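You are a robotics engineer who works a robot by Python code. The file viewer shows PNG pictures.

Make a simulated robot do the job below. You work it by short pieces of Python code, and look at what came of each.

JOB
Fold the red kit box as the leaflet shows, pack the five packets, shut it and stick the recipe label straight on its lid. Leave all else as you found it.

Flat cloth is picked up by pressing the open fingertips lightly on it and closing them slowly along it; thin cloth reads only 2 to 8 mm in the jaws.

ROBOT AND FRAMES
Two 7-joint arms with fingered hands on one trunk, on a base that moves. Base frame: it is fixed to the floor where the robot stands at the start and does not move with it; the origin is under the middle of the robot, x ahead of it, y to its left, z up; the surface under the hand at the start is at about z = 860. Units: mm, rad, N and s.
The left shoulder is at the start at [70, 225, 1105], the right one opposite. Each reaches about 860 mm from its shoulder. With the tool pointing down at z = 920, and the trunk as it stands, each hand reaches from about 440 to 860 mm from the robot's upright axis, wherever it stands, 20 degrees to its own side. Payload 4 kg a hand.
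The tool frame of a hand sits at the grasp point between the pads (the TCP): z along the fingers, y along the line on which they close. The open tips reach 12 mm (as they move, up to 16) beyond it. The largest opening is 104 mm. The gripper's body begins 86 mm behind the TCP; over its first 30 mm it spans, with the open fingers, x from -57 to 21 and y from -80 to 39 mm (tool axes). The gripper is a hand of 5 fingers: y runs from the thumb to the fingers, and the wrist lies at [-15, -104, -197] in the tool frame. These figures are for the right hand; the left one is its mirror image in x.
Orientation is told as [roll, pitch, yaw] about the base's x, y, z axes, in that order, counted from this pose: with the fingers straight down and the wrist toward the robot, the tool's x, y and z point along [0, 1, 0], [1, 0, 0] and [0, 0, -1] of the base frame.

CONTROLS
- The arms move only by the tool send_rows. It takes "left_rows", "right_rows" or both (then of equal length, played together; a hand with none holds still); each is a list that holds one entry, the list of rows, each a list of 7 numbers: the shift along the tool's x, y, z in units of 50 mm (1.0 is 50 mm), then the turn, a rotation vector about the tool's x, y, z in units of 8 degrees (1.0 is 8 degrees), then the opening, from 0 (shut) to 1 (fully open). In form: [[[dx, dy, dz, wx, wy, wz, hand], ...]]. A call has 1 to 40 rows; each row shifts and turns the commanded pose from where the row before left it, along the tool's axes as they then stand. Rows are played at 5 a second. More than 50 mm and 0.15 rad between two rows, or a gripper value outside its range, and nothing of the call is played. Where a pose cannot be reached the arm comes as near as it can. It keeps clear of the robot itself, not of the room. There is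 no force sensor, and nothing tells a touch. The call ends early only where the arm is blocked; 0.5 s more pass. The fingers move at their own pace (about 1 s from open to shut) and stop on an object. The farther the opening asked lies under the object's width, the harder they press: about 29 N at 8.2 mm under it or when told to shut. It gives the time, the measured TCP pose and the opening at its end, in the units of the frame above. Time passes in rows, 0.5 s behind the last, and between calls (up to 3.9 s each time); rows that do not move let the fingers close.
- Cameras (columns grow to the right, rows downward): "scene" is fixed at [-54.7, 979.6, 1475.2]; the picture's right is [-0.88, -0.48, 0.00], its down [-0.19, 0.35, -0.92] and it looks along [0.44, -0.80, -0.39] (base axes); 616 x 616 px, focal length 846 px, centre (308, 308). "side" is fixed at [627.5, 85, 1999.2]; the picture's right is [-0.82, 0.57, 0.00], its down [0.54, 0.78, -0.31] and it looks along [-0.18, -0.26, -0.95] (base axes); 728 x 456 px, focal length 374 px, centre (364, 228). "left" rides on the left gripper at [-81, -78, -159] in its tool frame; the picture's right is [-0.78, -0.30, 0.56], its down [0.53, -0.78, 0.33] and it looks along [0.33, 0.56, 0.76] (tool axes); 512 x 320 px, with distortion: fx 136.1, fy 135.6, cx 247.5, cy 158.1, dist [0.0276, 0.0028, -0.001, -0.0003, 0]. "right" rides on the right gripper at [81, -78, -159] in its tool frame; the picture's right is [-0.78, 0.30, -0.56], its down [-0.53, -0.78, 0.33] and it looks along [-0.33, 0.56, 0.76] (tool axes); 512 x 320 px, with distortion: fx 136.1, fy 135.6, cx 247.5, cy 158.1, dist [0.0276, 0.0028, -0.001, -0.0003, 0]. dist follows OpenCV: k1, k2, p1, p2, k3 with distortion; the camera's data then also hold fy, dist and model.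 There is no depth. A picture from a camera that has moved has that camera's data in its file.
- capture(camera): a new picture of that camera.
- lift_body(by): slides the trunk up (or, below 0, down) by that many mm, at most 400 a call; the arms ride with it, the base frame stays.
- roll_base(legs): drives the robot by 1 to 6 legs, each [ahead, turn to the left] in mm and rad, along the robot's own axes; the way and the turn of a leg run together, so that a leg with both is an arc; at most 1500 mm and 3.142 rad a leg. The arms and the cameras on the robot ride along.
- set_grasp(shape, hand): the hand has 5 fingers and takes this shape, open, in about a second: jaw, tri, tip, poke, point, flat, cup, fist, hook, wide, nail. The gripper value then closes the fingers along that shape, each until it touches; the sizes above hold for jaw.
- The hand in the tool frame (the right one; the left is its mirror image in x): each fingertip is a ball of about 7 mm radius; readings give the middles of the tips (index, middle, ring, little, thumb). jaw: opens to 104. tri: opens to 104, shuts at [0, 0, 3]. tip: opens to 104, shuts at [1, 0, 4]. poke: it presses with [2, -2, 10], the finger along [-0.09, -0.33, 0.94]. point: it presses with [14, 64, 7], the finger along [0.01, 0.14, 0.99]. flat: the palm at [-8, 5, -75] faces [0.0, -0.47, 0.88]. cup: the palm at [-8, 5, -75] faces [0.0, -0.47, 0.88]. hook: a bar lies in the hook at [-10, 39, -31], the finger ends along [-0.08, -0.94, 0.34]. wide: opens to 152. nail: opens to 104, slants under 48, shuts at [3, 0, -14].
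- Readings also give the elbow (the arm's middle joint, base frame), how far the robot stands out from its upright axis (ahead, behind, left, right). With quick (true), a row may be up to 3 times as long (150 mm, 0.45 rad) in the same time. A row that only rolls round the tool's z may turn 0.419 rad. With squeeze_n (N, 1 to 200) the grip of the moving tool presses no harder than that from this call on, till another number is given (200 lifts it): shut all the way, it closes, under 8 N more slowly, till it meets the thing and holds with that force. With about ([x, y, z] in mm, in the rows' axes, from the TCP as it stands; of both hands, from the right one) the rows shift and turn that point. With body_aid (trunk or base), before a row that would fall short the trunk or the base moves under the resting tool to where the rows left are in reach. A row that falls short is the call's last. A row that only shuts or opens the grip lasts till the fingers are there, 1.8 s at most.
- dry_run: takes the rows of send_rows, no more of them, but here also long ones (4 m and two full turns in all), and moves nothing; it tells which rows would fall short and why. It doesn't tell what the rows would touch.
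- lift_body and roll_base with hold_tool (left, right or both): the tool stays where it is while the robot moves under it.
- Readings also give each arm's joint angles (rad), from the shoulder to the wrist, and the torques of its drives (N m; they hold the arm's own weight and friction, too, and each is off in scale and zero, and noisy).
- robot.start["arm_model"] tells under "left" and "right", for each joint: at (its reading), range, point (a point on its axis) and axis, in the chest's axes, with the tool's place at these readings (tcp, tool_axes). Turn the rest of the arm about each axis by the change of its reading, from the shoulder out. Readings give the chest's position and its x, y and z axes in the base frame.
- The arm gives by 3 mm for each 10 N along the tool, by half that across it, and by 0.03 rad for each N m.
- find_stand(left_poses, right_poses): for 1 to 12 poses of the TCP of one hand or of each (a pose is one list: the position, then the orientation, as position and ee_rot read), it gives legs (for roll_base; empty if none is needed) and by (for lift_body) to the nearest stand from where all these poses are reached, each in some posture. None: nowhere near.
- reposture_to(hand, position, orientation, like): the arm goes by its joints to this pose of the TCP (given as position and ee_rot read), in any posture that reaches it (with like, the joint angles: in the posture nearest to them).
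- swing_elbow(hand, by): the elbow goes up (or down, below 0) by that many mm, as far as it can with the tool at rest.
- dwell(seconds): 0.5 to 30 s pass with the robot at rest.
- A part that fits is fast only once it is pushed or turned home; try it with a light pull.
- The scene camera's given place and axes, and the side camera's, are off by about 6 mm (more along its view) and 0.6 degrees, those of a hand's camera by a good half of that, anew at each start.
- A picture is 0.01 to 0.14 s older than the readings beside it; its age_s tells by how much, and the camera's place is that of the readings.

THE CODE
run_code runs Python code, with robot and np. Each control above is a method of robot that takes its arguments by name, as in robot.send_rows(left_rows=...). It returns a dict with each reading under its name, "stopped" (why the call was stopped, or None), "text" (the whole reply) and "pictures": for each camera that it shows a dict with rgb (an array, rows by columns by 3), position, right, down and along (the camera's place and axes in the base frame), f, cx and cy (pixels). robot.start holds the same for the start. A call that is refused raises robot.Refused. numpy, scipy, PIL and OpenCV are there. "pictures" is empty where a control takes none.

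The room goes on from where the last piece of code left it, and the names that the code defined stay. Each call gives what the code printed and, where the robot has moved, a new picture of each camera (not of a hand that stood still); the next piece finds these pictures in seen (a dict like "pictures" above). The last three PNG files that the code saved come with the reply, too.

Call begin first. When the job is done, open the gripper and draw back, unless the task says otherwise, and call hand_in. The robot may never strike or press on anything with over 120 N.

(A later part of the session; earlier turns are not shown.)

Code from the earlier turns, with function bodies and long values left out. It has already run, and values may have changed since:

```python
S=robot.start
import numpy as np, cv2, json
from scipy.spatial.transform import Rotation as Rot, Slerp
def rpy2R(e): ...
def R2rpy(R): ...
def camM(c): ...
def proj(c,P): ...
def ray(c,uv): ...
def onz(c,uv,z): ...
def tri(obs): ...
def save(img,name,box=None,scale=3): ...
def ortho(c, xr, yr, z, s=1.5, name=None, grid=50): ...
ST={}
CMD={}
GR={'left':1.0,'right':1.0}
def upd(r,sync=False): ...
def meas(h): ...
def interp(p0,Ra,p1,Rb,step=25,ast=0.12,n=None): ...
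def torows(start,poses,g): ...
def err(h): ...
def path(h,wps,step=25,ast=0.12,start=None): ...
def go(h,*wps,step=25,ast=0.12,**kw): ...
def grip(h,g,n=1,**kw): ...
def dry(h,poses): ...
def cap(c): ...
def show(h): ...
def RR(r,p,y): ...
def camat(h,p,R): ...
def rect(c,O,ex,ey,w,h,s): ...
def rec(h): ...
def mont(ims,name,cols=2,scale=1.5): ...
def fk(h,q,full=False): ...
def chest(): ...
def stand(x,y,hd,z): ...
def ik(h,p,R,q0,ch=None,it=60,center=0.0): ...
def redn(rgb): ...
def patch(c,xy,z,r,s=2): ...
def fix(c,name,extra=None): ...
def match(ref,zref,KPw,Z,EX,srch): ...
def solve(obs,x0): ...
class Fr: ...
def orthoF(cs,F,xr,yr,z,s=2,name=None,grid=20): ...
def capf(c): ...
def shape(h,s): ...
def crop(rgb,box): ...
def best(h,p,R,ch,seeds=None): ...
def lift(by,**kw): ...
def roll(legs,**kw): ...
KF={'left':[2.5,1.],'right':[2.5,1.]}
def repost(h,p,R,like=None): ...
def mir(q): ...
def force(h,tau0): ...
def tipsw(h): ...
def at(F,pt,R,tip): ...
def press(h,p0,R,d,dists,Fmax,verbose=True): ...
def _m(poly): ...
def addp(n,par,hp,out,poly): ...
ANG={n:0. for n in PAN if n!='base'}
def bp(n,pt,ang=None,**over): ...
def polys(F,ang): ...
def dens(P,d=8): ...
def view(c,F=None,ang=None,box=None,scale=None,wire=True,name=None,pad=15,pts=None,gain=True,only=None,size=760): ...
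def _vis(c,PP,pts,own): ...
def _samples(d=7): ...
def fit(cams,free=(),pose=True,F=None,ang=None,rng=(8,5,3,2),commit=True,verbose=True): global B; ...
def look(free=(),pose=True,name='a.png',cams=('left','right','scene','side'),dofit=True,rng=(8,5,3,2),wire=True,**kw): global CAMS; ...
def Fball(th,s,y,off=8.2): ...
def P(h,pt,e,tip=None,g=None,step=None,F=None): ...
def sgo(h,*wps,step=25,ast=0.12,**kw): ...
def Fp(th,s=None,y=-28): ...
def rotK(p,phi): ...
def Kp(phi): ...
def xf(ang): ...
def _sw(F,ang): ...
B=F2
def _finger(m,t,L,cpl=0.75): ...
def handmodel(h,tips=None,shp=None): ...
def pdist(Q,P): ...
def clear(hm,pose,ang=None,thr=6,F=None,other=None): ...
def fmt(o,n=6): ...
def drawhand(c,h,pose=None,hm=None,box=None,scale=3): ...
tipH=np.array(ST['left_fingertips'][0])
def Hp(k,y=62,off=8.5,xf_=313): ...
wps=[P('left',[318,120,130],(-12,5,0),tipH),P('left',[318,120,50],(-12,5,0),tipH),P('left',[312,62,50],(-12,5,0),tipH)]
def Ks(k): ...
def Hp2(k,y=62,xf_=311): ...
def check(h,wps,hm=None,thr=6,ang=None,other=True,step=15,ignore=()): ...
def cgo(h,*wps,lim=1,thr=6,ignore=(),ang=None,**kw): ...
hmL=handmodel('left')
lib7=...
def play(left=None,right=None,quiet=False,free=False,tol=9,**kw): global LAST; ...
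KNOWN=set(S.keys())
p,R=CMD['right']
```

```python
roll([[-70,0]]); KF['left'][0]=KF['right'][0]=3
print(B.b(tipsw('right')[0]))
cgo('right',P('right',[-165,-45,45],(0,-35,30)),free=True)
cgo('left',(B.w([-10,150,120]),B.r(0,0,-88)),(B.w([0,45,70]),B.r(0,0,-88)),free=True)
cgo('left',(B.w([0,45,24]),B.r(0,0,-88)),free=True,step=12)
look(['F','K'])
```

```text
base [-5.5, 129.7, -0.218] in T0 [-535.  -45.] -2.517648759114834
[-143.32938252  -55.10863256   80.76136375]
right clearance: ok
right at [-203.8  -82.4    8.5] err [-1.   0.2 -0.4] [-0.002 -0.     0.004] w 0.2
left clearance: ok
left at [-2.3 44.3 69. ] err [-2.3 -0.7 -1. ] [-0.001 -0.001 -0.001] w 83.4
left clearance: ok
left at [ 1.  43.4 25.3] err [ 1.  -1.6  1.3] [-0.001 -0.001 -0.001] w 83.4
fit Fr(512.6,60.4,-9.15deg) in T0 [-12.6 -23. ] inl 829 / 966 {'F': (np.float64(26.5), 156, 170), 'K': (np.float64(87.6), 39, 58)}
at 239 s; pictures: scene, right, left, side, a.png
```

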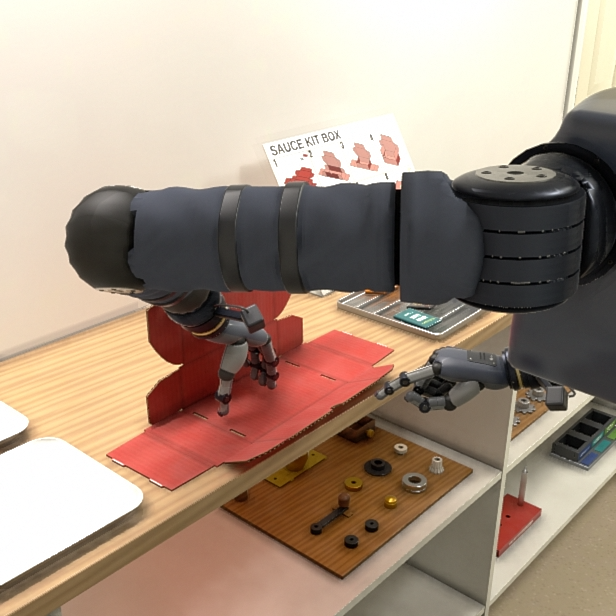

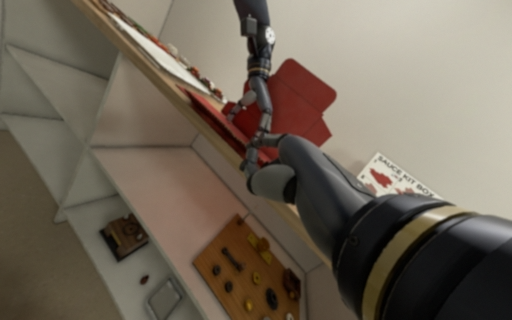

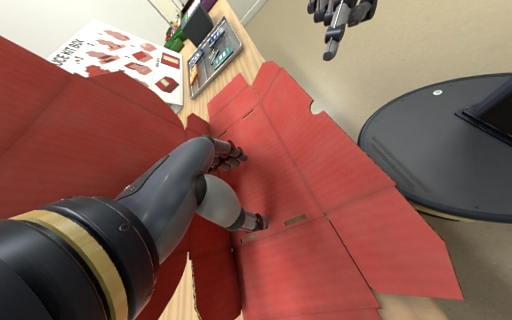

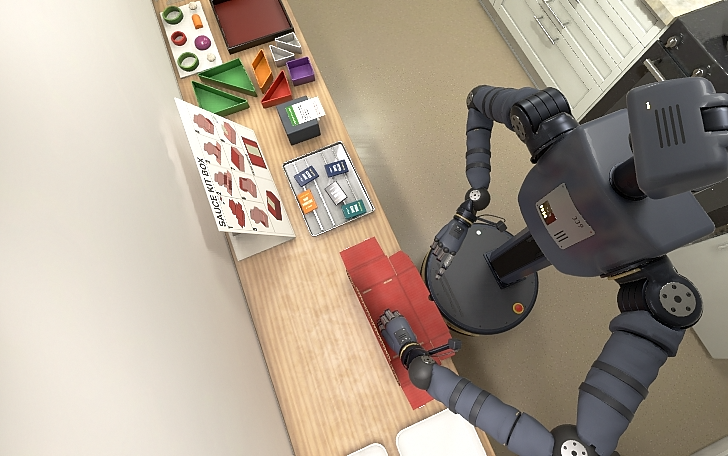

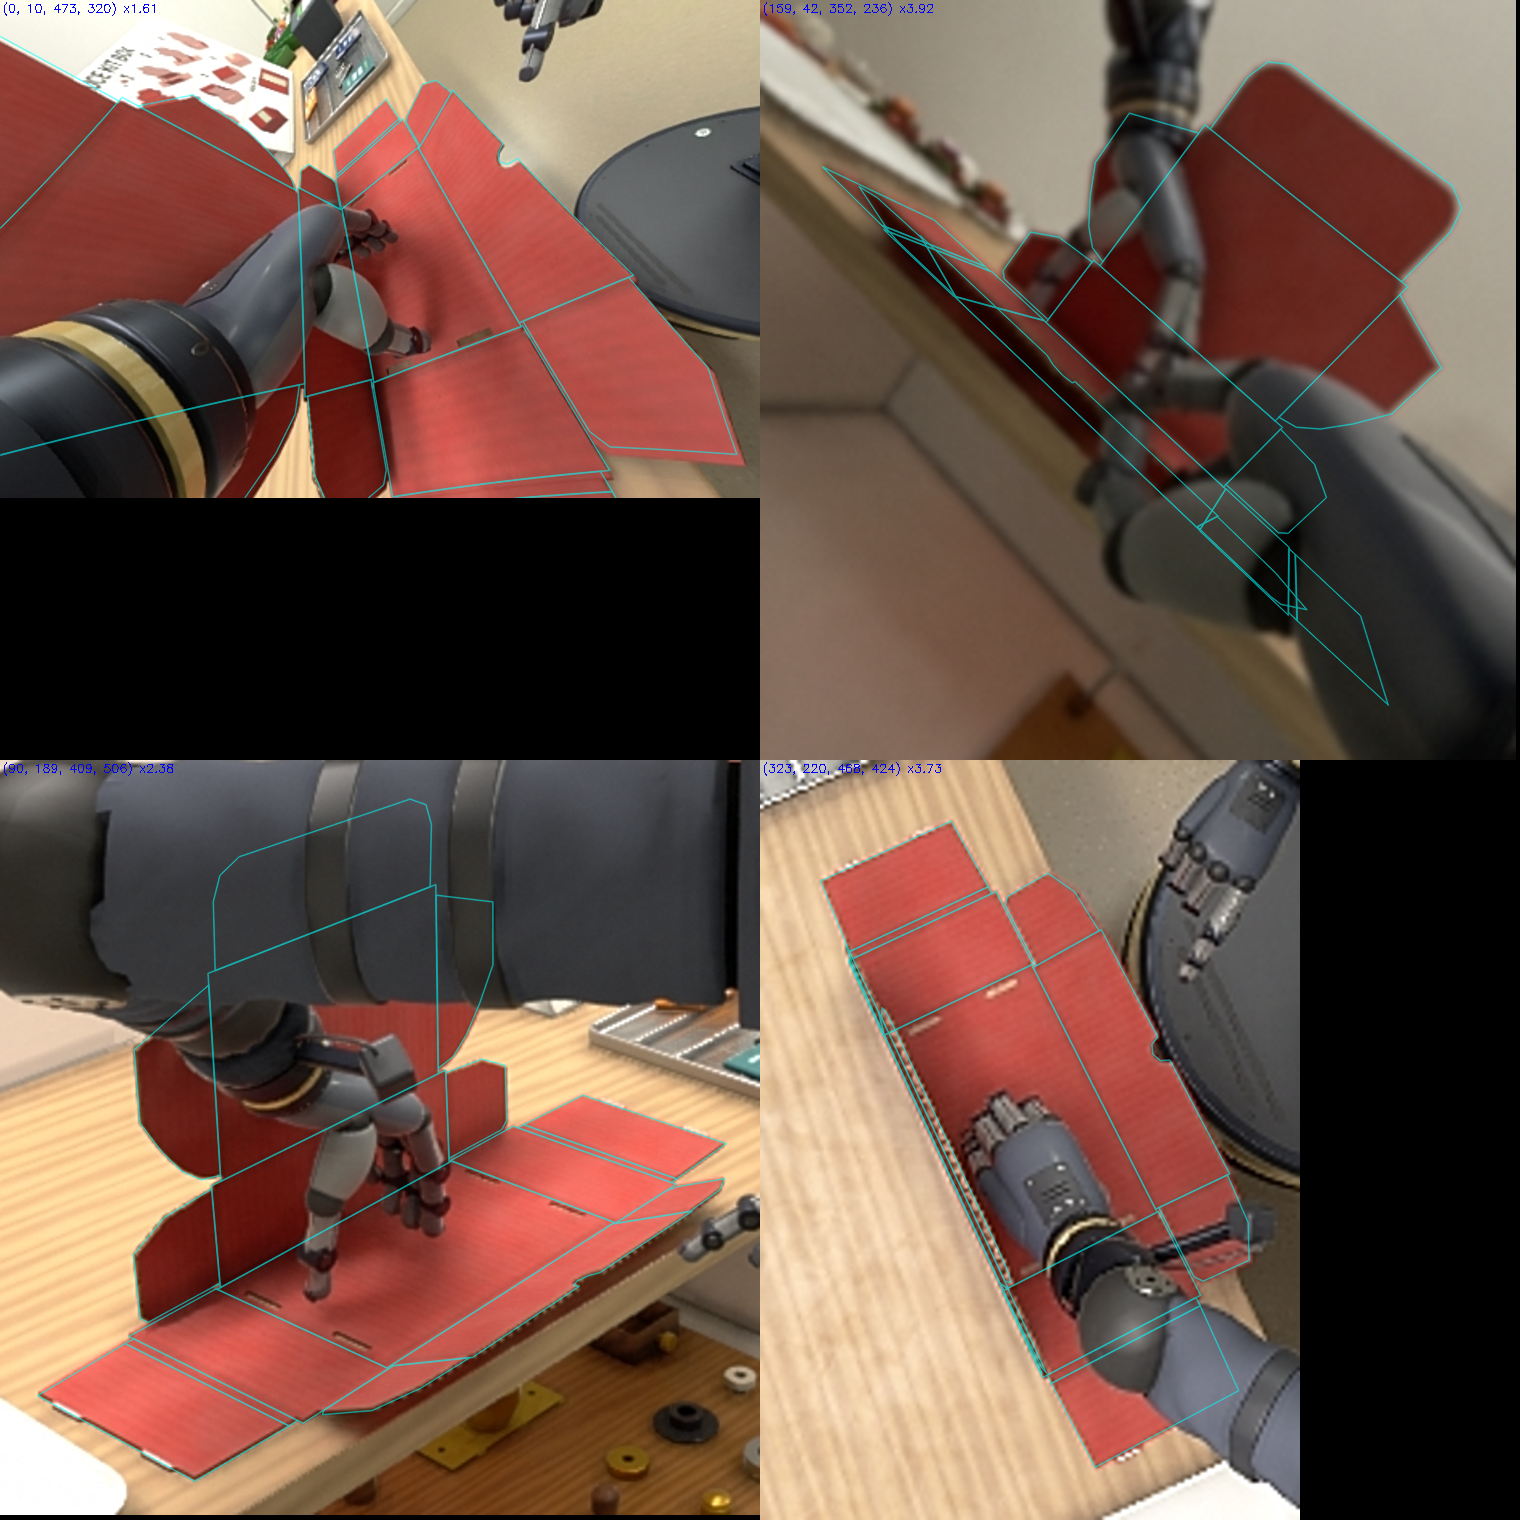

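```python
sgo('left',(B.w([-3,45,7.5]),B.r(0,0,-88)),step=4)
def Fp(th,s=53,y=-24):
    return P('right',Fball(th,s,y),(0,np.interp(th,[10,40,90,124],[-45,-42,-22,-5]),np.interp(th,[10,124],[30,25])))
hmR=handmodel('right'); oth=(handmodel('left'),meas('left'))
for t in(15,30,50,70,90,110,124): print(t,fmt(clear(hmR,Fp(t),{'F':max(t,26)},10,other=oth)))
cgo('right',P('right',[-150,-24,8],(0,-45,30)),Fp(14),free=True,step=12)
sgo('right',*[Fp(t) for t in np.arange(18,122.1,4)],step=7)
ANG['F']=120
look(['F','K'])
upd(robot.dwell(seconds=1.5))
sgo('right',*[Fp(t) for t in np.arange(118,65,-4)],step=8,free=True)
ANG['F']=86
look(['F','K'],name='b.png',rng=(14,10,8,5,3,2))
```

```text
left at [-2.9 44.  13.3] err [ 0.2 -1.   5.8] [-0.009 -0.009 -0.003] w 82.6
15 idx2/F:0 idx3/F:1 idx3/table:6
30 idx2/F:-7 idx3/F:-7
50 idx3/F:-3 idx2/F:-3
70 idx3/F:-0 idx2/F:1
90 idx3/F:-0 idx2/F:4
110 idx3/F:-0 idx2/F:7
124 idx3/F:-0 idx2/F:9
right clearance: idx2/F:2@5 idx3/F:2@5 idx3/table:5@5
right at [-153.9  -56.4  -38.7] err [-1.4  1.7 -0.7] [ 0.001 -0.003  0.   ] w 0.2
right at [-100.8  -63.8   45.9] err [-3.9 -0.9  1.8] [ 0.002 -0.005  0.015] w 0.2
fit Fr(528.8,58.0,-1.39deg) in T0 [  3.7 -22.6] inl 855 / 965 {'F': (np.float64(96.2), 196, 205), 'K': (np.float64(86.3), 67, 78)}
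right at [-137.5  -61.1   15. ] err [-0.2 -0.3  1.5] [ 0.003 -0.002 -0.006] w 96.0
fit Fr(531.8,56.8,-0.56deg) in T0 [  6.9 -23.2] inl 794 / 934 {'F': (np.float64(71.9), 183, 204), 'K': (np.float64(86.0), 42, 59)}
at 253 s; pictures: scene, right, left, side, a.png, b.png
```

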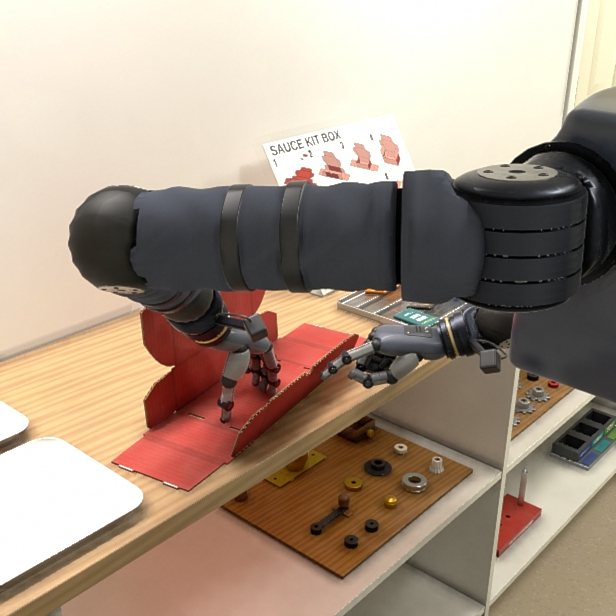

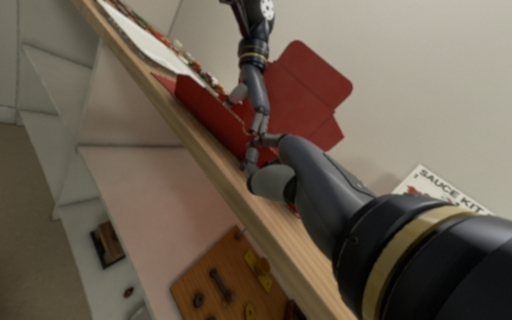

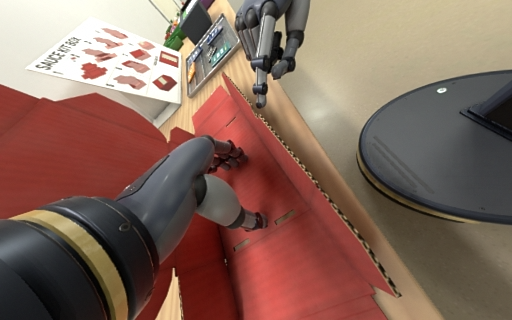

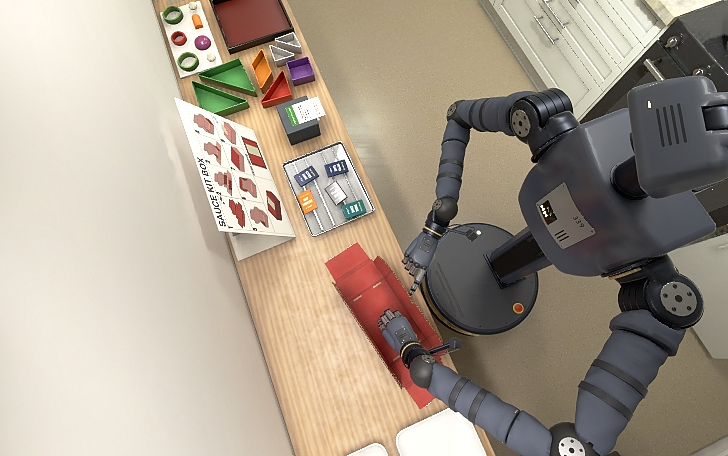

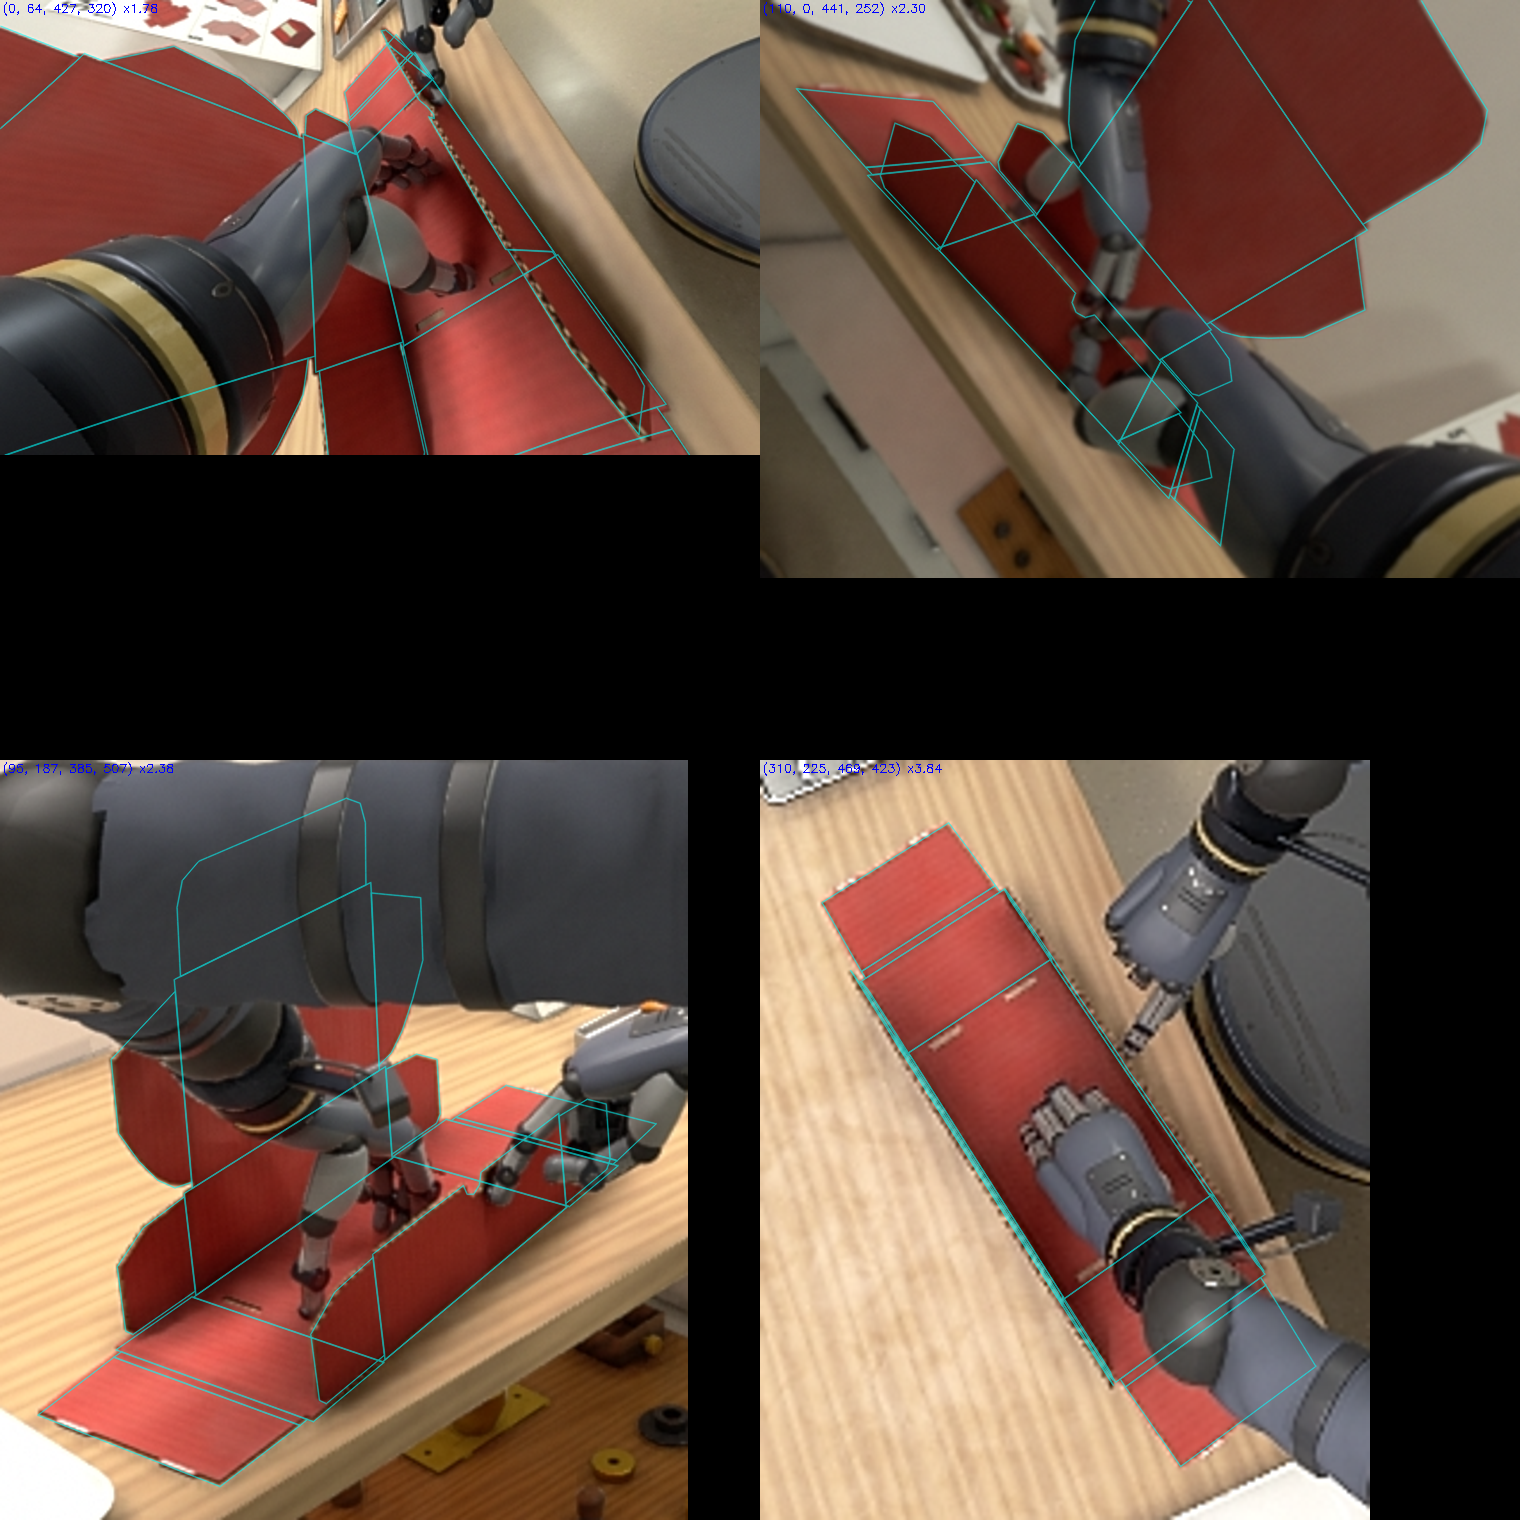

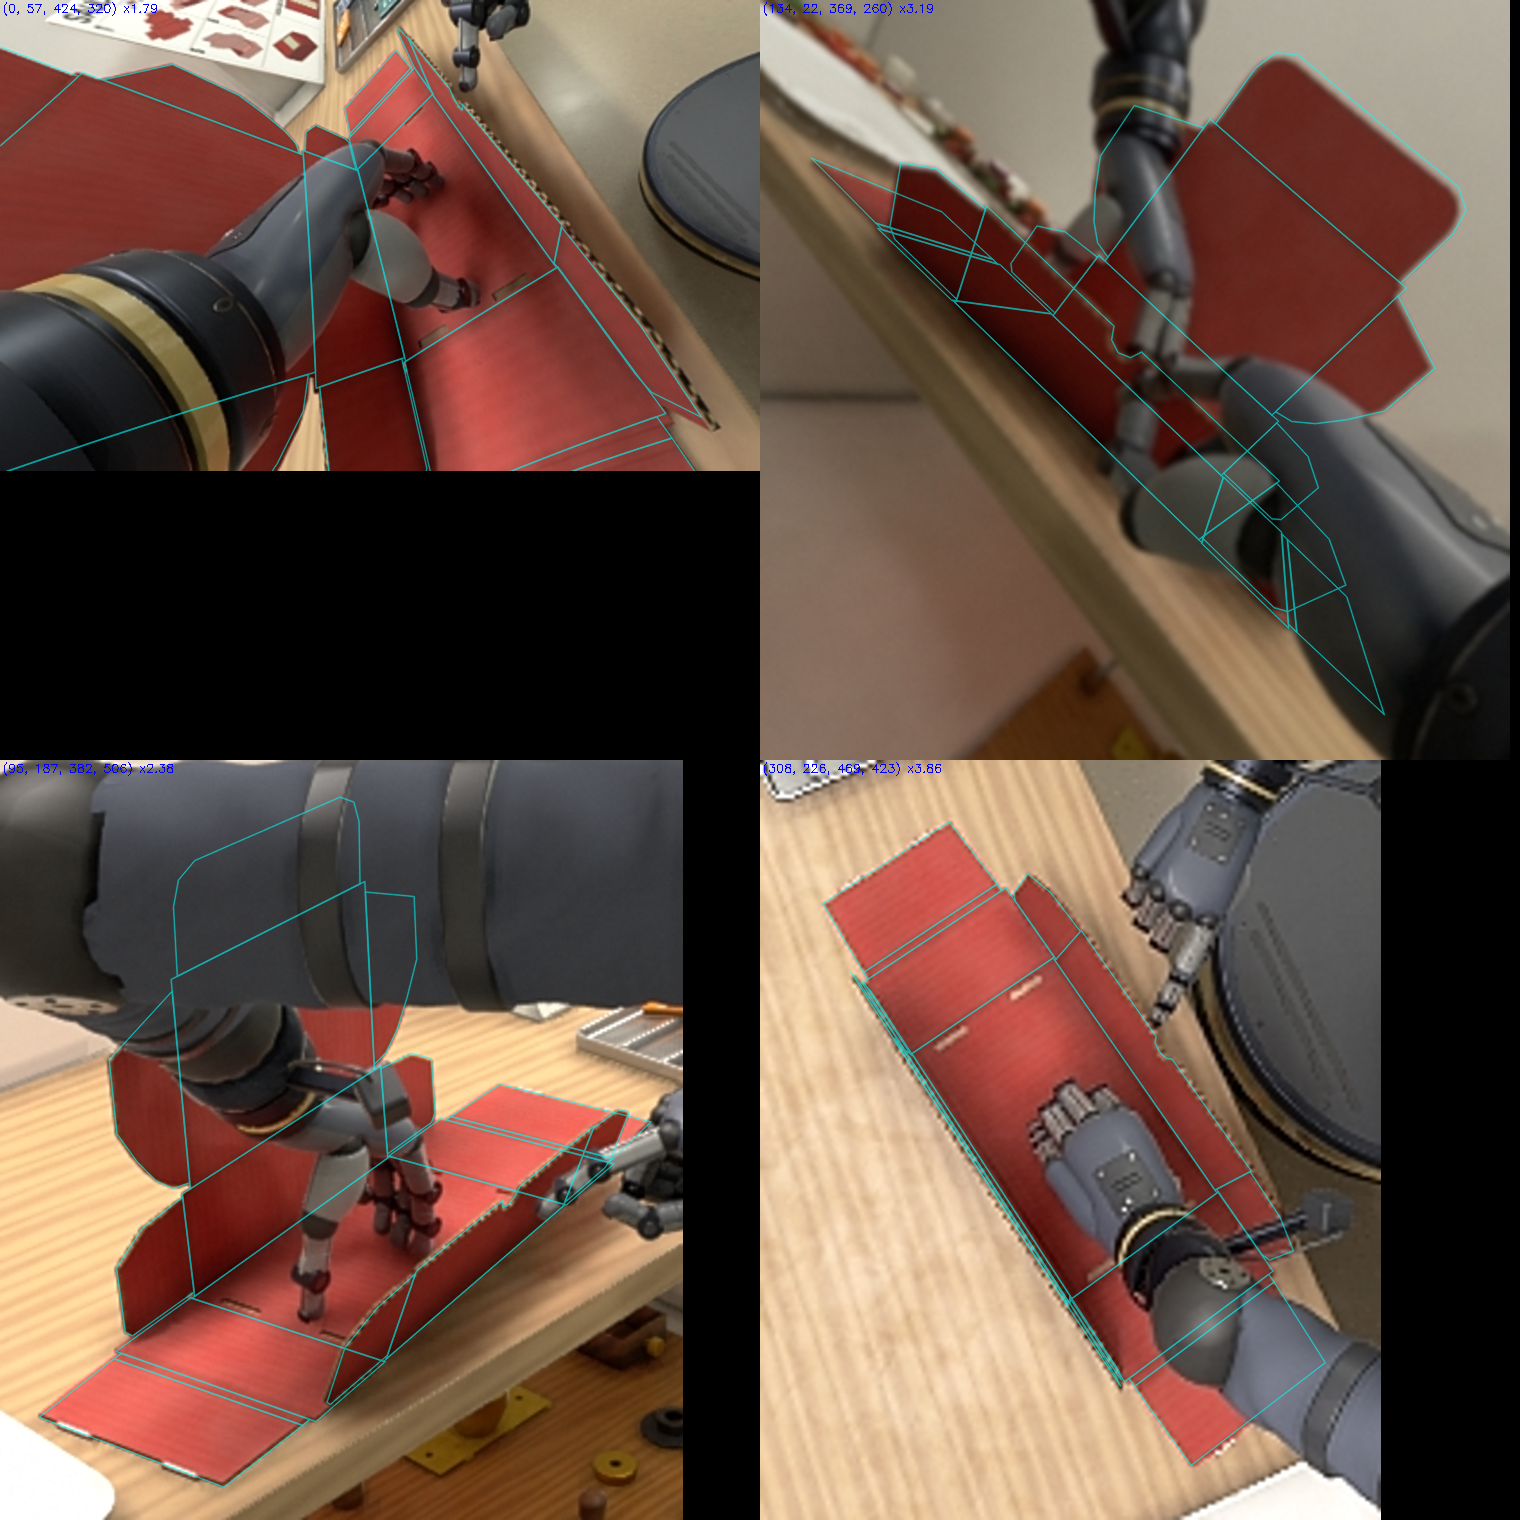

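```python
QLOG=[]
_upd=upd
def upd(r,sync=False):
    _upd(r,sync)
    if 'left_joint torques' in r: QLOG.append({k:ST[k] for k in ST})
    return r
sgo('right',P('right',[-125,-10,45],(0,-35,25)),step=10,free=True)
sgo('left',(CMD['left'][0]+[0,0,18],None),step=5,free=True)
look(['F','K','lid'])
grip('left',0.95,2); hmL=handmodel('left')
Rh=B.r(0,0,-88)
print(fmt(clear(hmL,(B.w([1,20,12]),Rh),{'F':126},14),14))
sgo('left',(B.w([1,20,24]),Rh),step=8,free=True)
oth=(handmodel('left'),(B.w([1,20,12]),Rh))
def Fp(th,s=54,y=24):
    return P('right',Fball(th,s,y),(0,np.interp(th,[10,40,90,124],[-45,-42,-25,-8]),20))
for t in(60,70,90,110,126): print(t,fmt(clear(hmR,Fp(t),{'F':max(t,72)},25,other=oth)))
```

```text
right at [-166.   -41.7    9.4] err [0.1 2.4 0.5] [ 0.005 -0.002  0.002] w 96.0
left at [-14.4  48.7  23.2] err [ 1.1  0.4 -2.3] [0.001 0.002 0.   ] w 86.1
fit Fr(532.1,57.0,-0.53deg) in T0 [  7.1 -23. ] inl 840 / 961 {'F': (np.float64(72.4), 198, 207), 'K': (np.float64(86.7), 49, 61), 'lid': (np.float64(0.8), 0, 0)}
left at [-14.5  48.4  23.3] err [ 0.9  0.2 -1.6] [0.001 0.001 0.   ] w 96.0
mid3/base:-2 idx3/base:-1 th3/base:0 mid3/table:1 idx3/table:2 ring3/base:2 th3/table:3 ring3/table:4 th1/F:12 th2/F:13 idx1/F:14
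left at [ 0.5 21.8 24.7] err [-0.5  1.8  0.7] [ 0.006  0.003 -0.003] w 96.0
60 idx3/F:11 idx2/F:13
70 idx3/F:2 idx2/F:4 idx1/F:25
90 idx3/F:-0 idx2/F:6
110 idx3/F:-0 idx2/F:8
126 idx3/F:-0 idx2/F:10
at 258 s; pictures: scene, right, left, side, a.png
```

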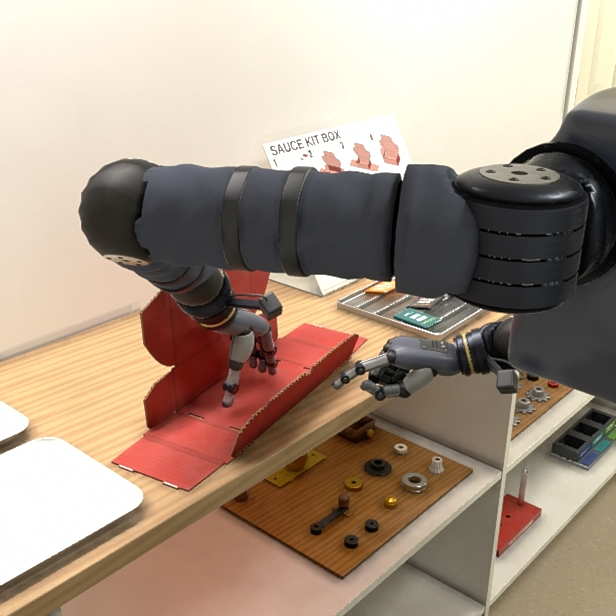

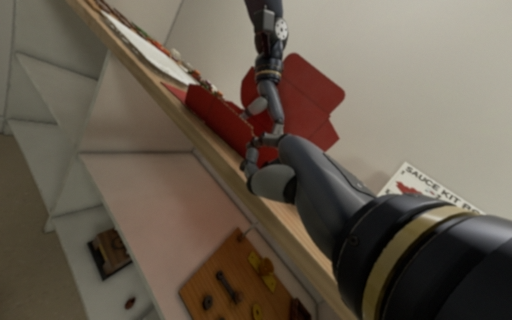

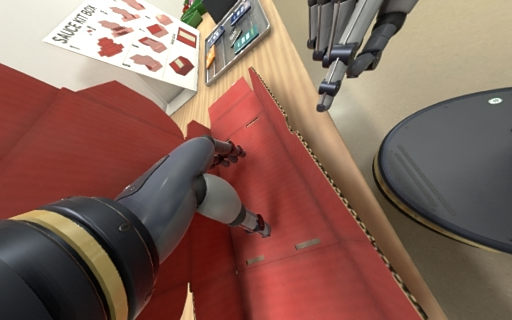

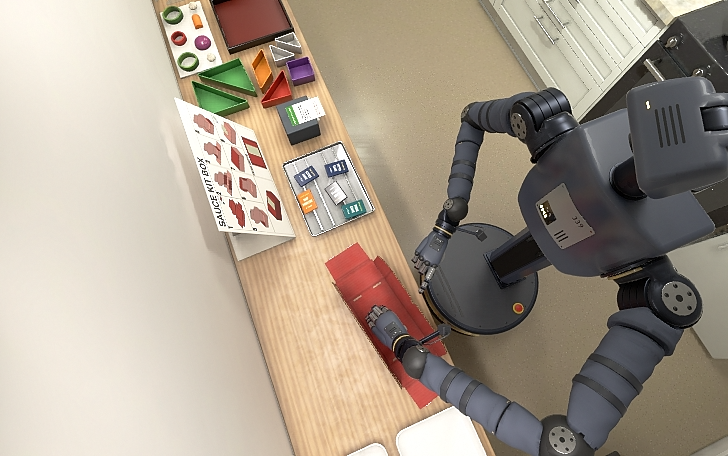

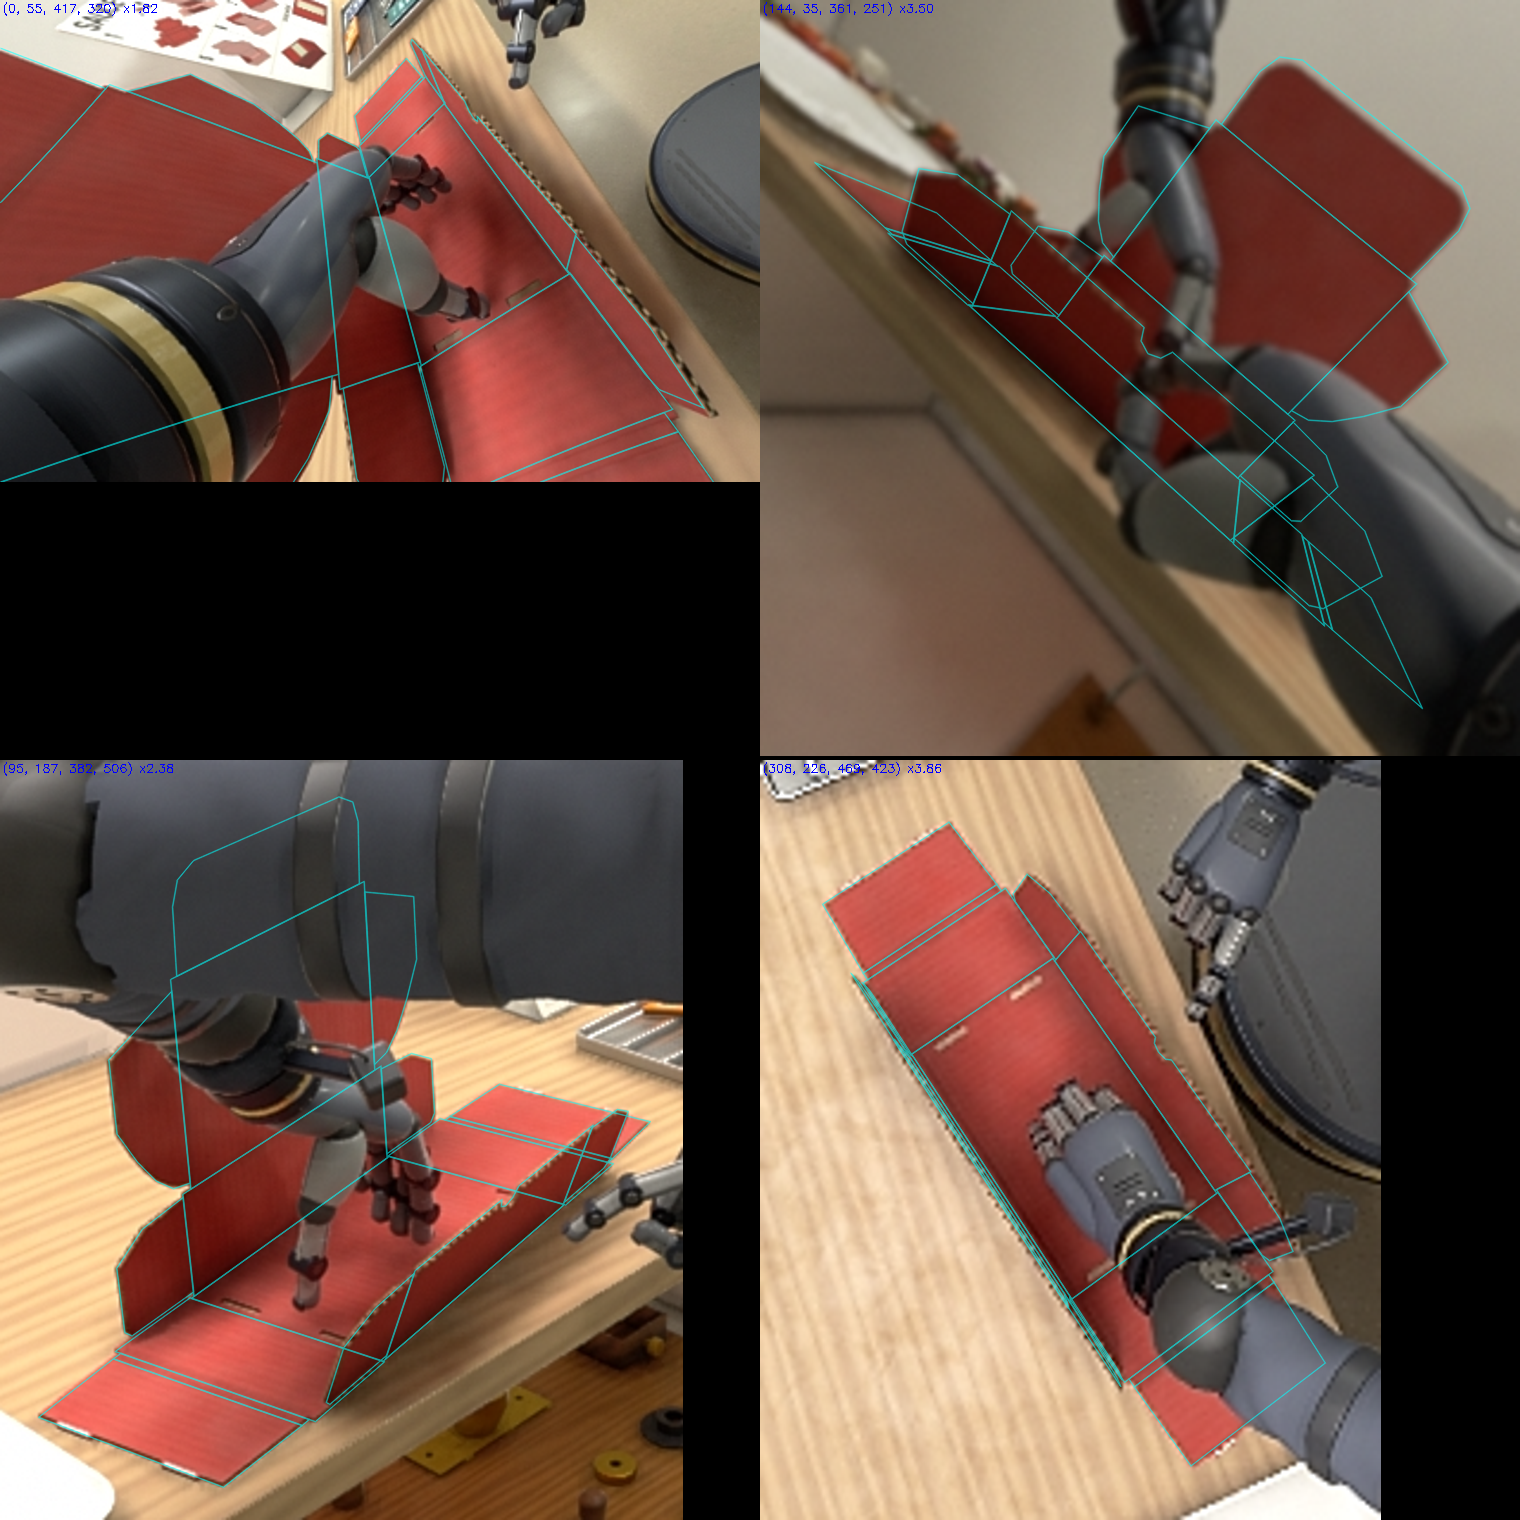

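```python
tau0=np.array(ST['left_joint torques'])
sgo('left',(B.w([1,20,2.5]),Rh),step=4); print('hold',B.R.T@force('left',tau0),ST['left_fingertips'])
sgo('right',Fp(62),step=10,free=True)
tauR=np.array(ST['right_joint torques'])
prev=62
for t in(95,108,119):
    sgo('right',*[Fp(a) for a in np.linspace(prev,t,int((t-prev)/4)+2)[1:]],step=7); prev=t
    ANG['F']=t-2
    look(['F'])
upd(robot.dwell(seconds=1.5))
sgo('right',*[Fp(t) for t in np.arange(115,70,-4)],step=8,free=True)
ANG['F']=86
look(['F','K'],name='b.png',rng=(14,10,8,5,3,2))
```

```text
left err at stop [-0.3 -1.7  9.7] [-0.024 -0.014  0.009] [1.524, 0.518, -2.117, 1.491, 2.096, -0.407, -0.761]
Traceback (most recent call last):
  File "code44", line 3, in <module>
    sgo('left',(B.w([1,20,2.5]),Rh),step=4); print('hold',B.R.T@force('left',tau0),ST['left_fingertips'])
    ~~~^^^^^^^^^^^^^^^^^^^^^^^^^^^^^^^^^^^^
  File "code23", line 10, in sgo
    return play(**{h:ps},**kw)
RuntimeError: move ended short
at 259 s; pictures: scene, left, side
```

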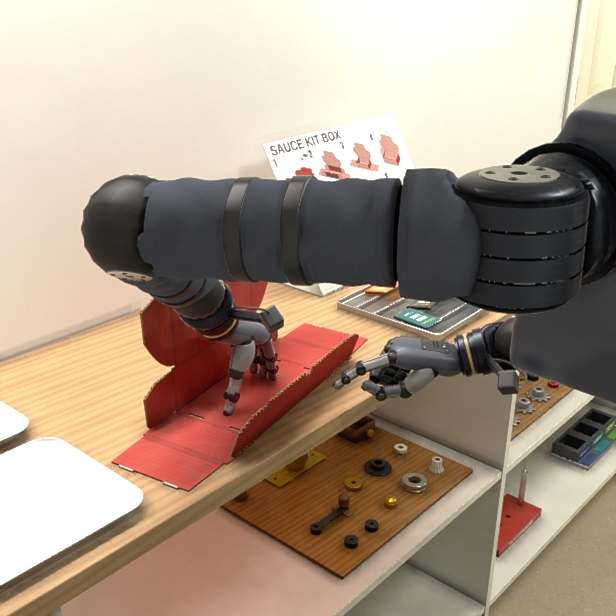

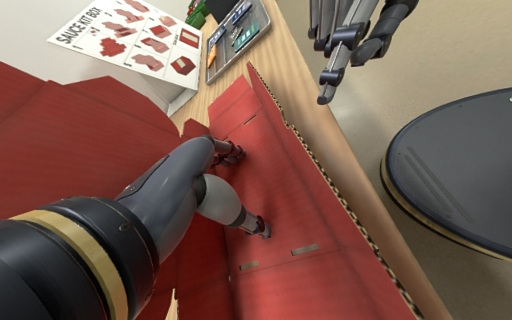

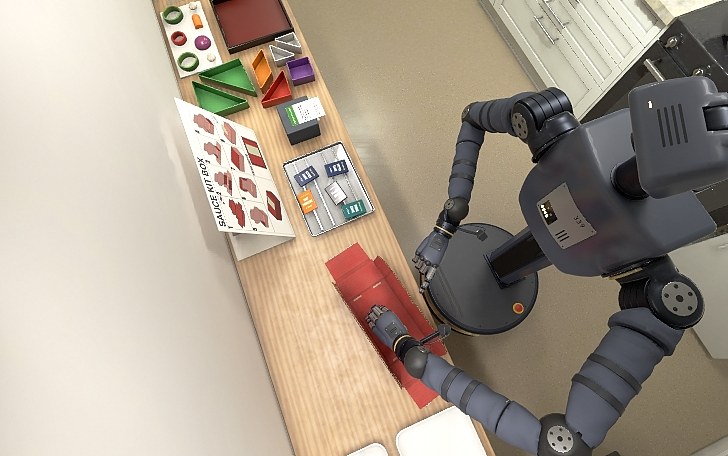

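```python
CMD['left']=(B.w([1,20,2.5]),Rh); KF['left'][0]=0.5
sgo('left',(B.w([1,20,2.5]),B.r(0,1.3,-88)),step=4,tol=15); print('hold',B.R.T@force('left',tau0),ST['left_fingertips']); print(np.round(B.b(tipsw('left')),1))
sgo('right',Fp(62),step=10,free=True)
tauR=np.array(ST['right_joint torques'])
prev=62
for t in(95,108,119):
    sgo('right',*[Fp(a) for a in np.linspace(prev,t,int((t-prev)/4)+2)[1:]],step=7); prev=t
    ANG['F']=t-2
    look(['F'])
upd(robot.dwell(seconds=1.5))
sgo('right',*[Fp(t) for t in np.arange(115,70,-4)],step=8,free=True)
ANG['F']=86
look(['F','K'],name='b.png',rng=(14,10,8,5,3,2))
```

```text
left at [ 0.7 17.2 14.1] err [-0.3 -2.8 11.6] [-0.034 -0.017  0.006] w 95.3
hold [-0.69495406  1.2786122  16.71131311] [[-5.8, 55.9, 3.3], [8.7, 55.1, 4.8], [27.2, 55.6, 0.5], [43.2, 55.5, -17.8], [-2.5, -55.0, 2.8]]
[[ -2.7 -39.   11.4]
 [ 11.8 -37.6  10.1]
 [ 30.2 -37.3  14.7]
 [ 45.9 -36.3  33.3]
 [ -4.   72.   10.6]]
right at [-143.3   -6.3   10.1] err [0.4 0.3 0.6] [-0.     0.001  0.   ] w 96.0
right at [-120.3   -7.9   31.6] err [ 0.2  0.8 -0.2] [ 0.002 -0.002  0.008] w 0.1
fit Fr(531.8,55.8,-0.69deg) in T0 [  7.  -24.3] inl 758 / 940 {'F': (np.float64(95.4), 174, 200)}
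right at [-111.4   -8.9   36.5] err [-1.   0.6 -1.4] [-0.005 -0.005  0.   ] w 0.1
fit Fr(532.4,55.5,-0.79deg) in T0 [  7.7 -24.4] inl 820 / 966 {'F': (np.float64(107.8), 160, 192)}
right at [-104.2   -9.4   41.6] err [-2.6  0.6  0.5] [ 0.002 -0.002  0.005] w 96.0
fit Fr(532.6,55.4,-0.75deg) in T0 [  7.9 -24.5] inl 790 / 962 {'F': (np.float64(117.8), 161, 193)}
right at [-139.    -7.3   17.2] err [-0.8 -0.1  0.3] [ 0.004 -0.001  0.001] w 96.0
fit Fr(533.5,54.7,-0.71deg) in T0 [  9. -25.] inl 775 / 918 {'F': (np.float64(85.1), 168, 196), 'K': (np.float64(87.0), 56, 71)}
at 272 s; pictures: scene, right, side, a.png, b.png
```

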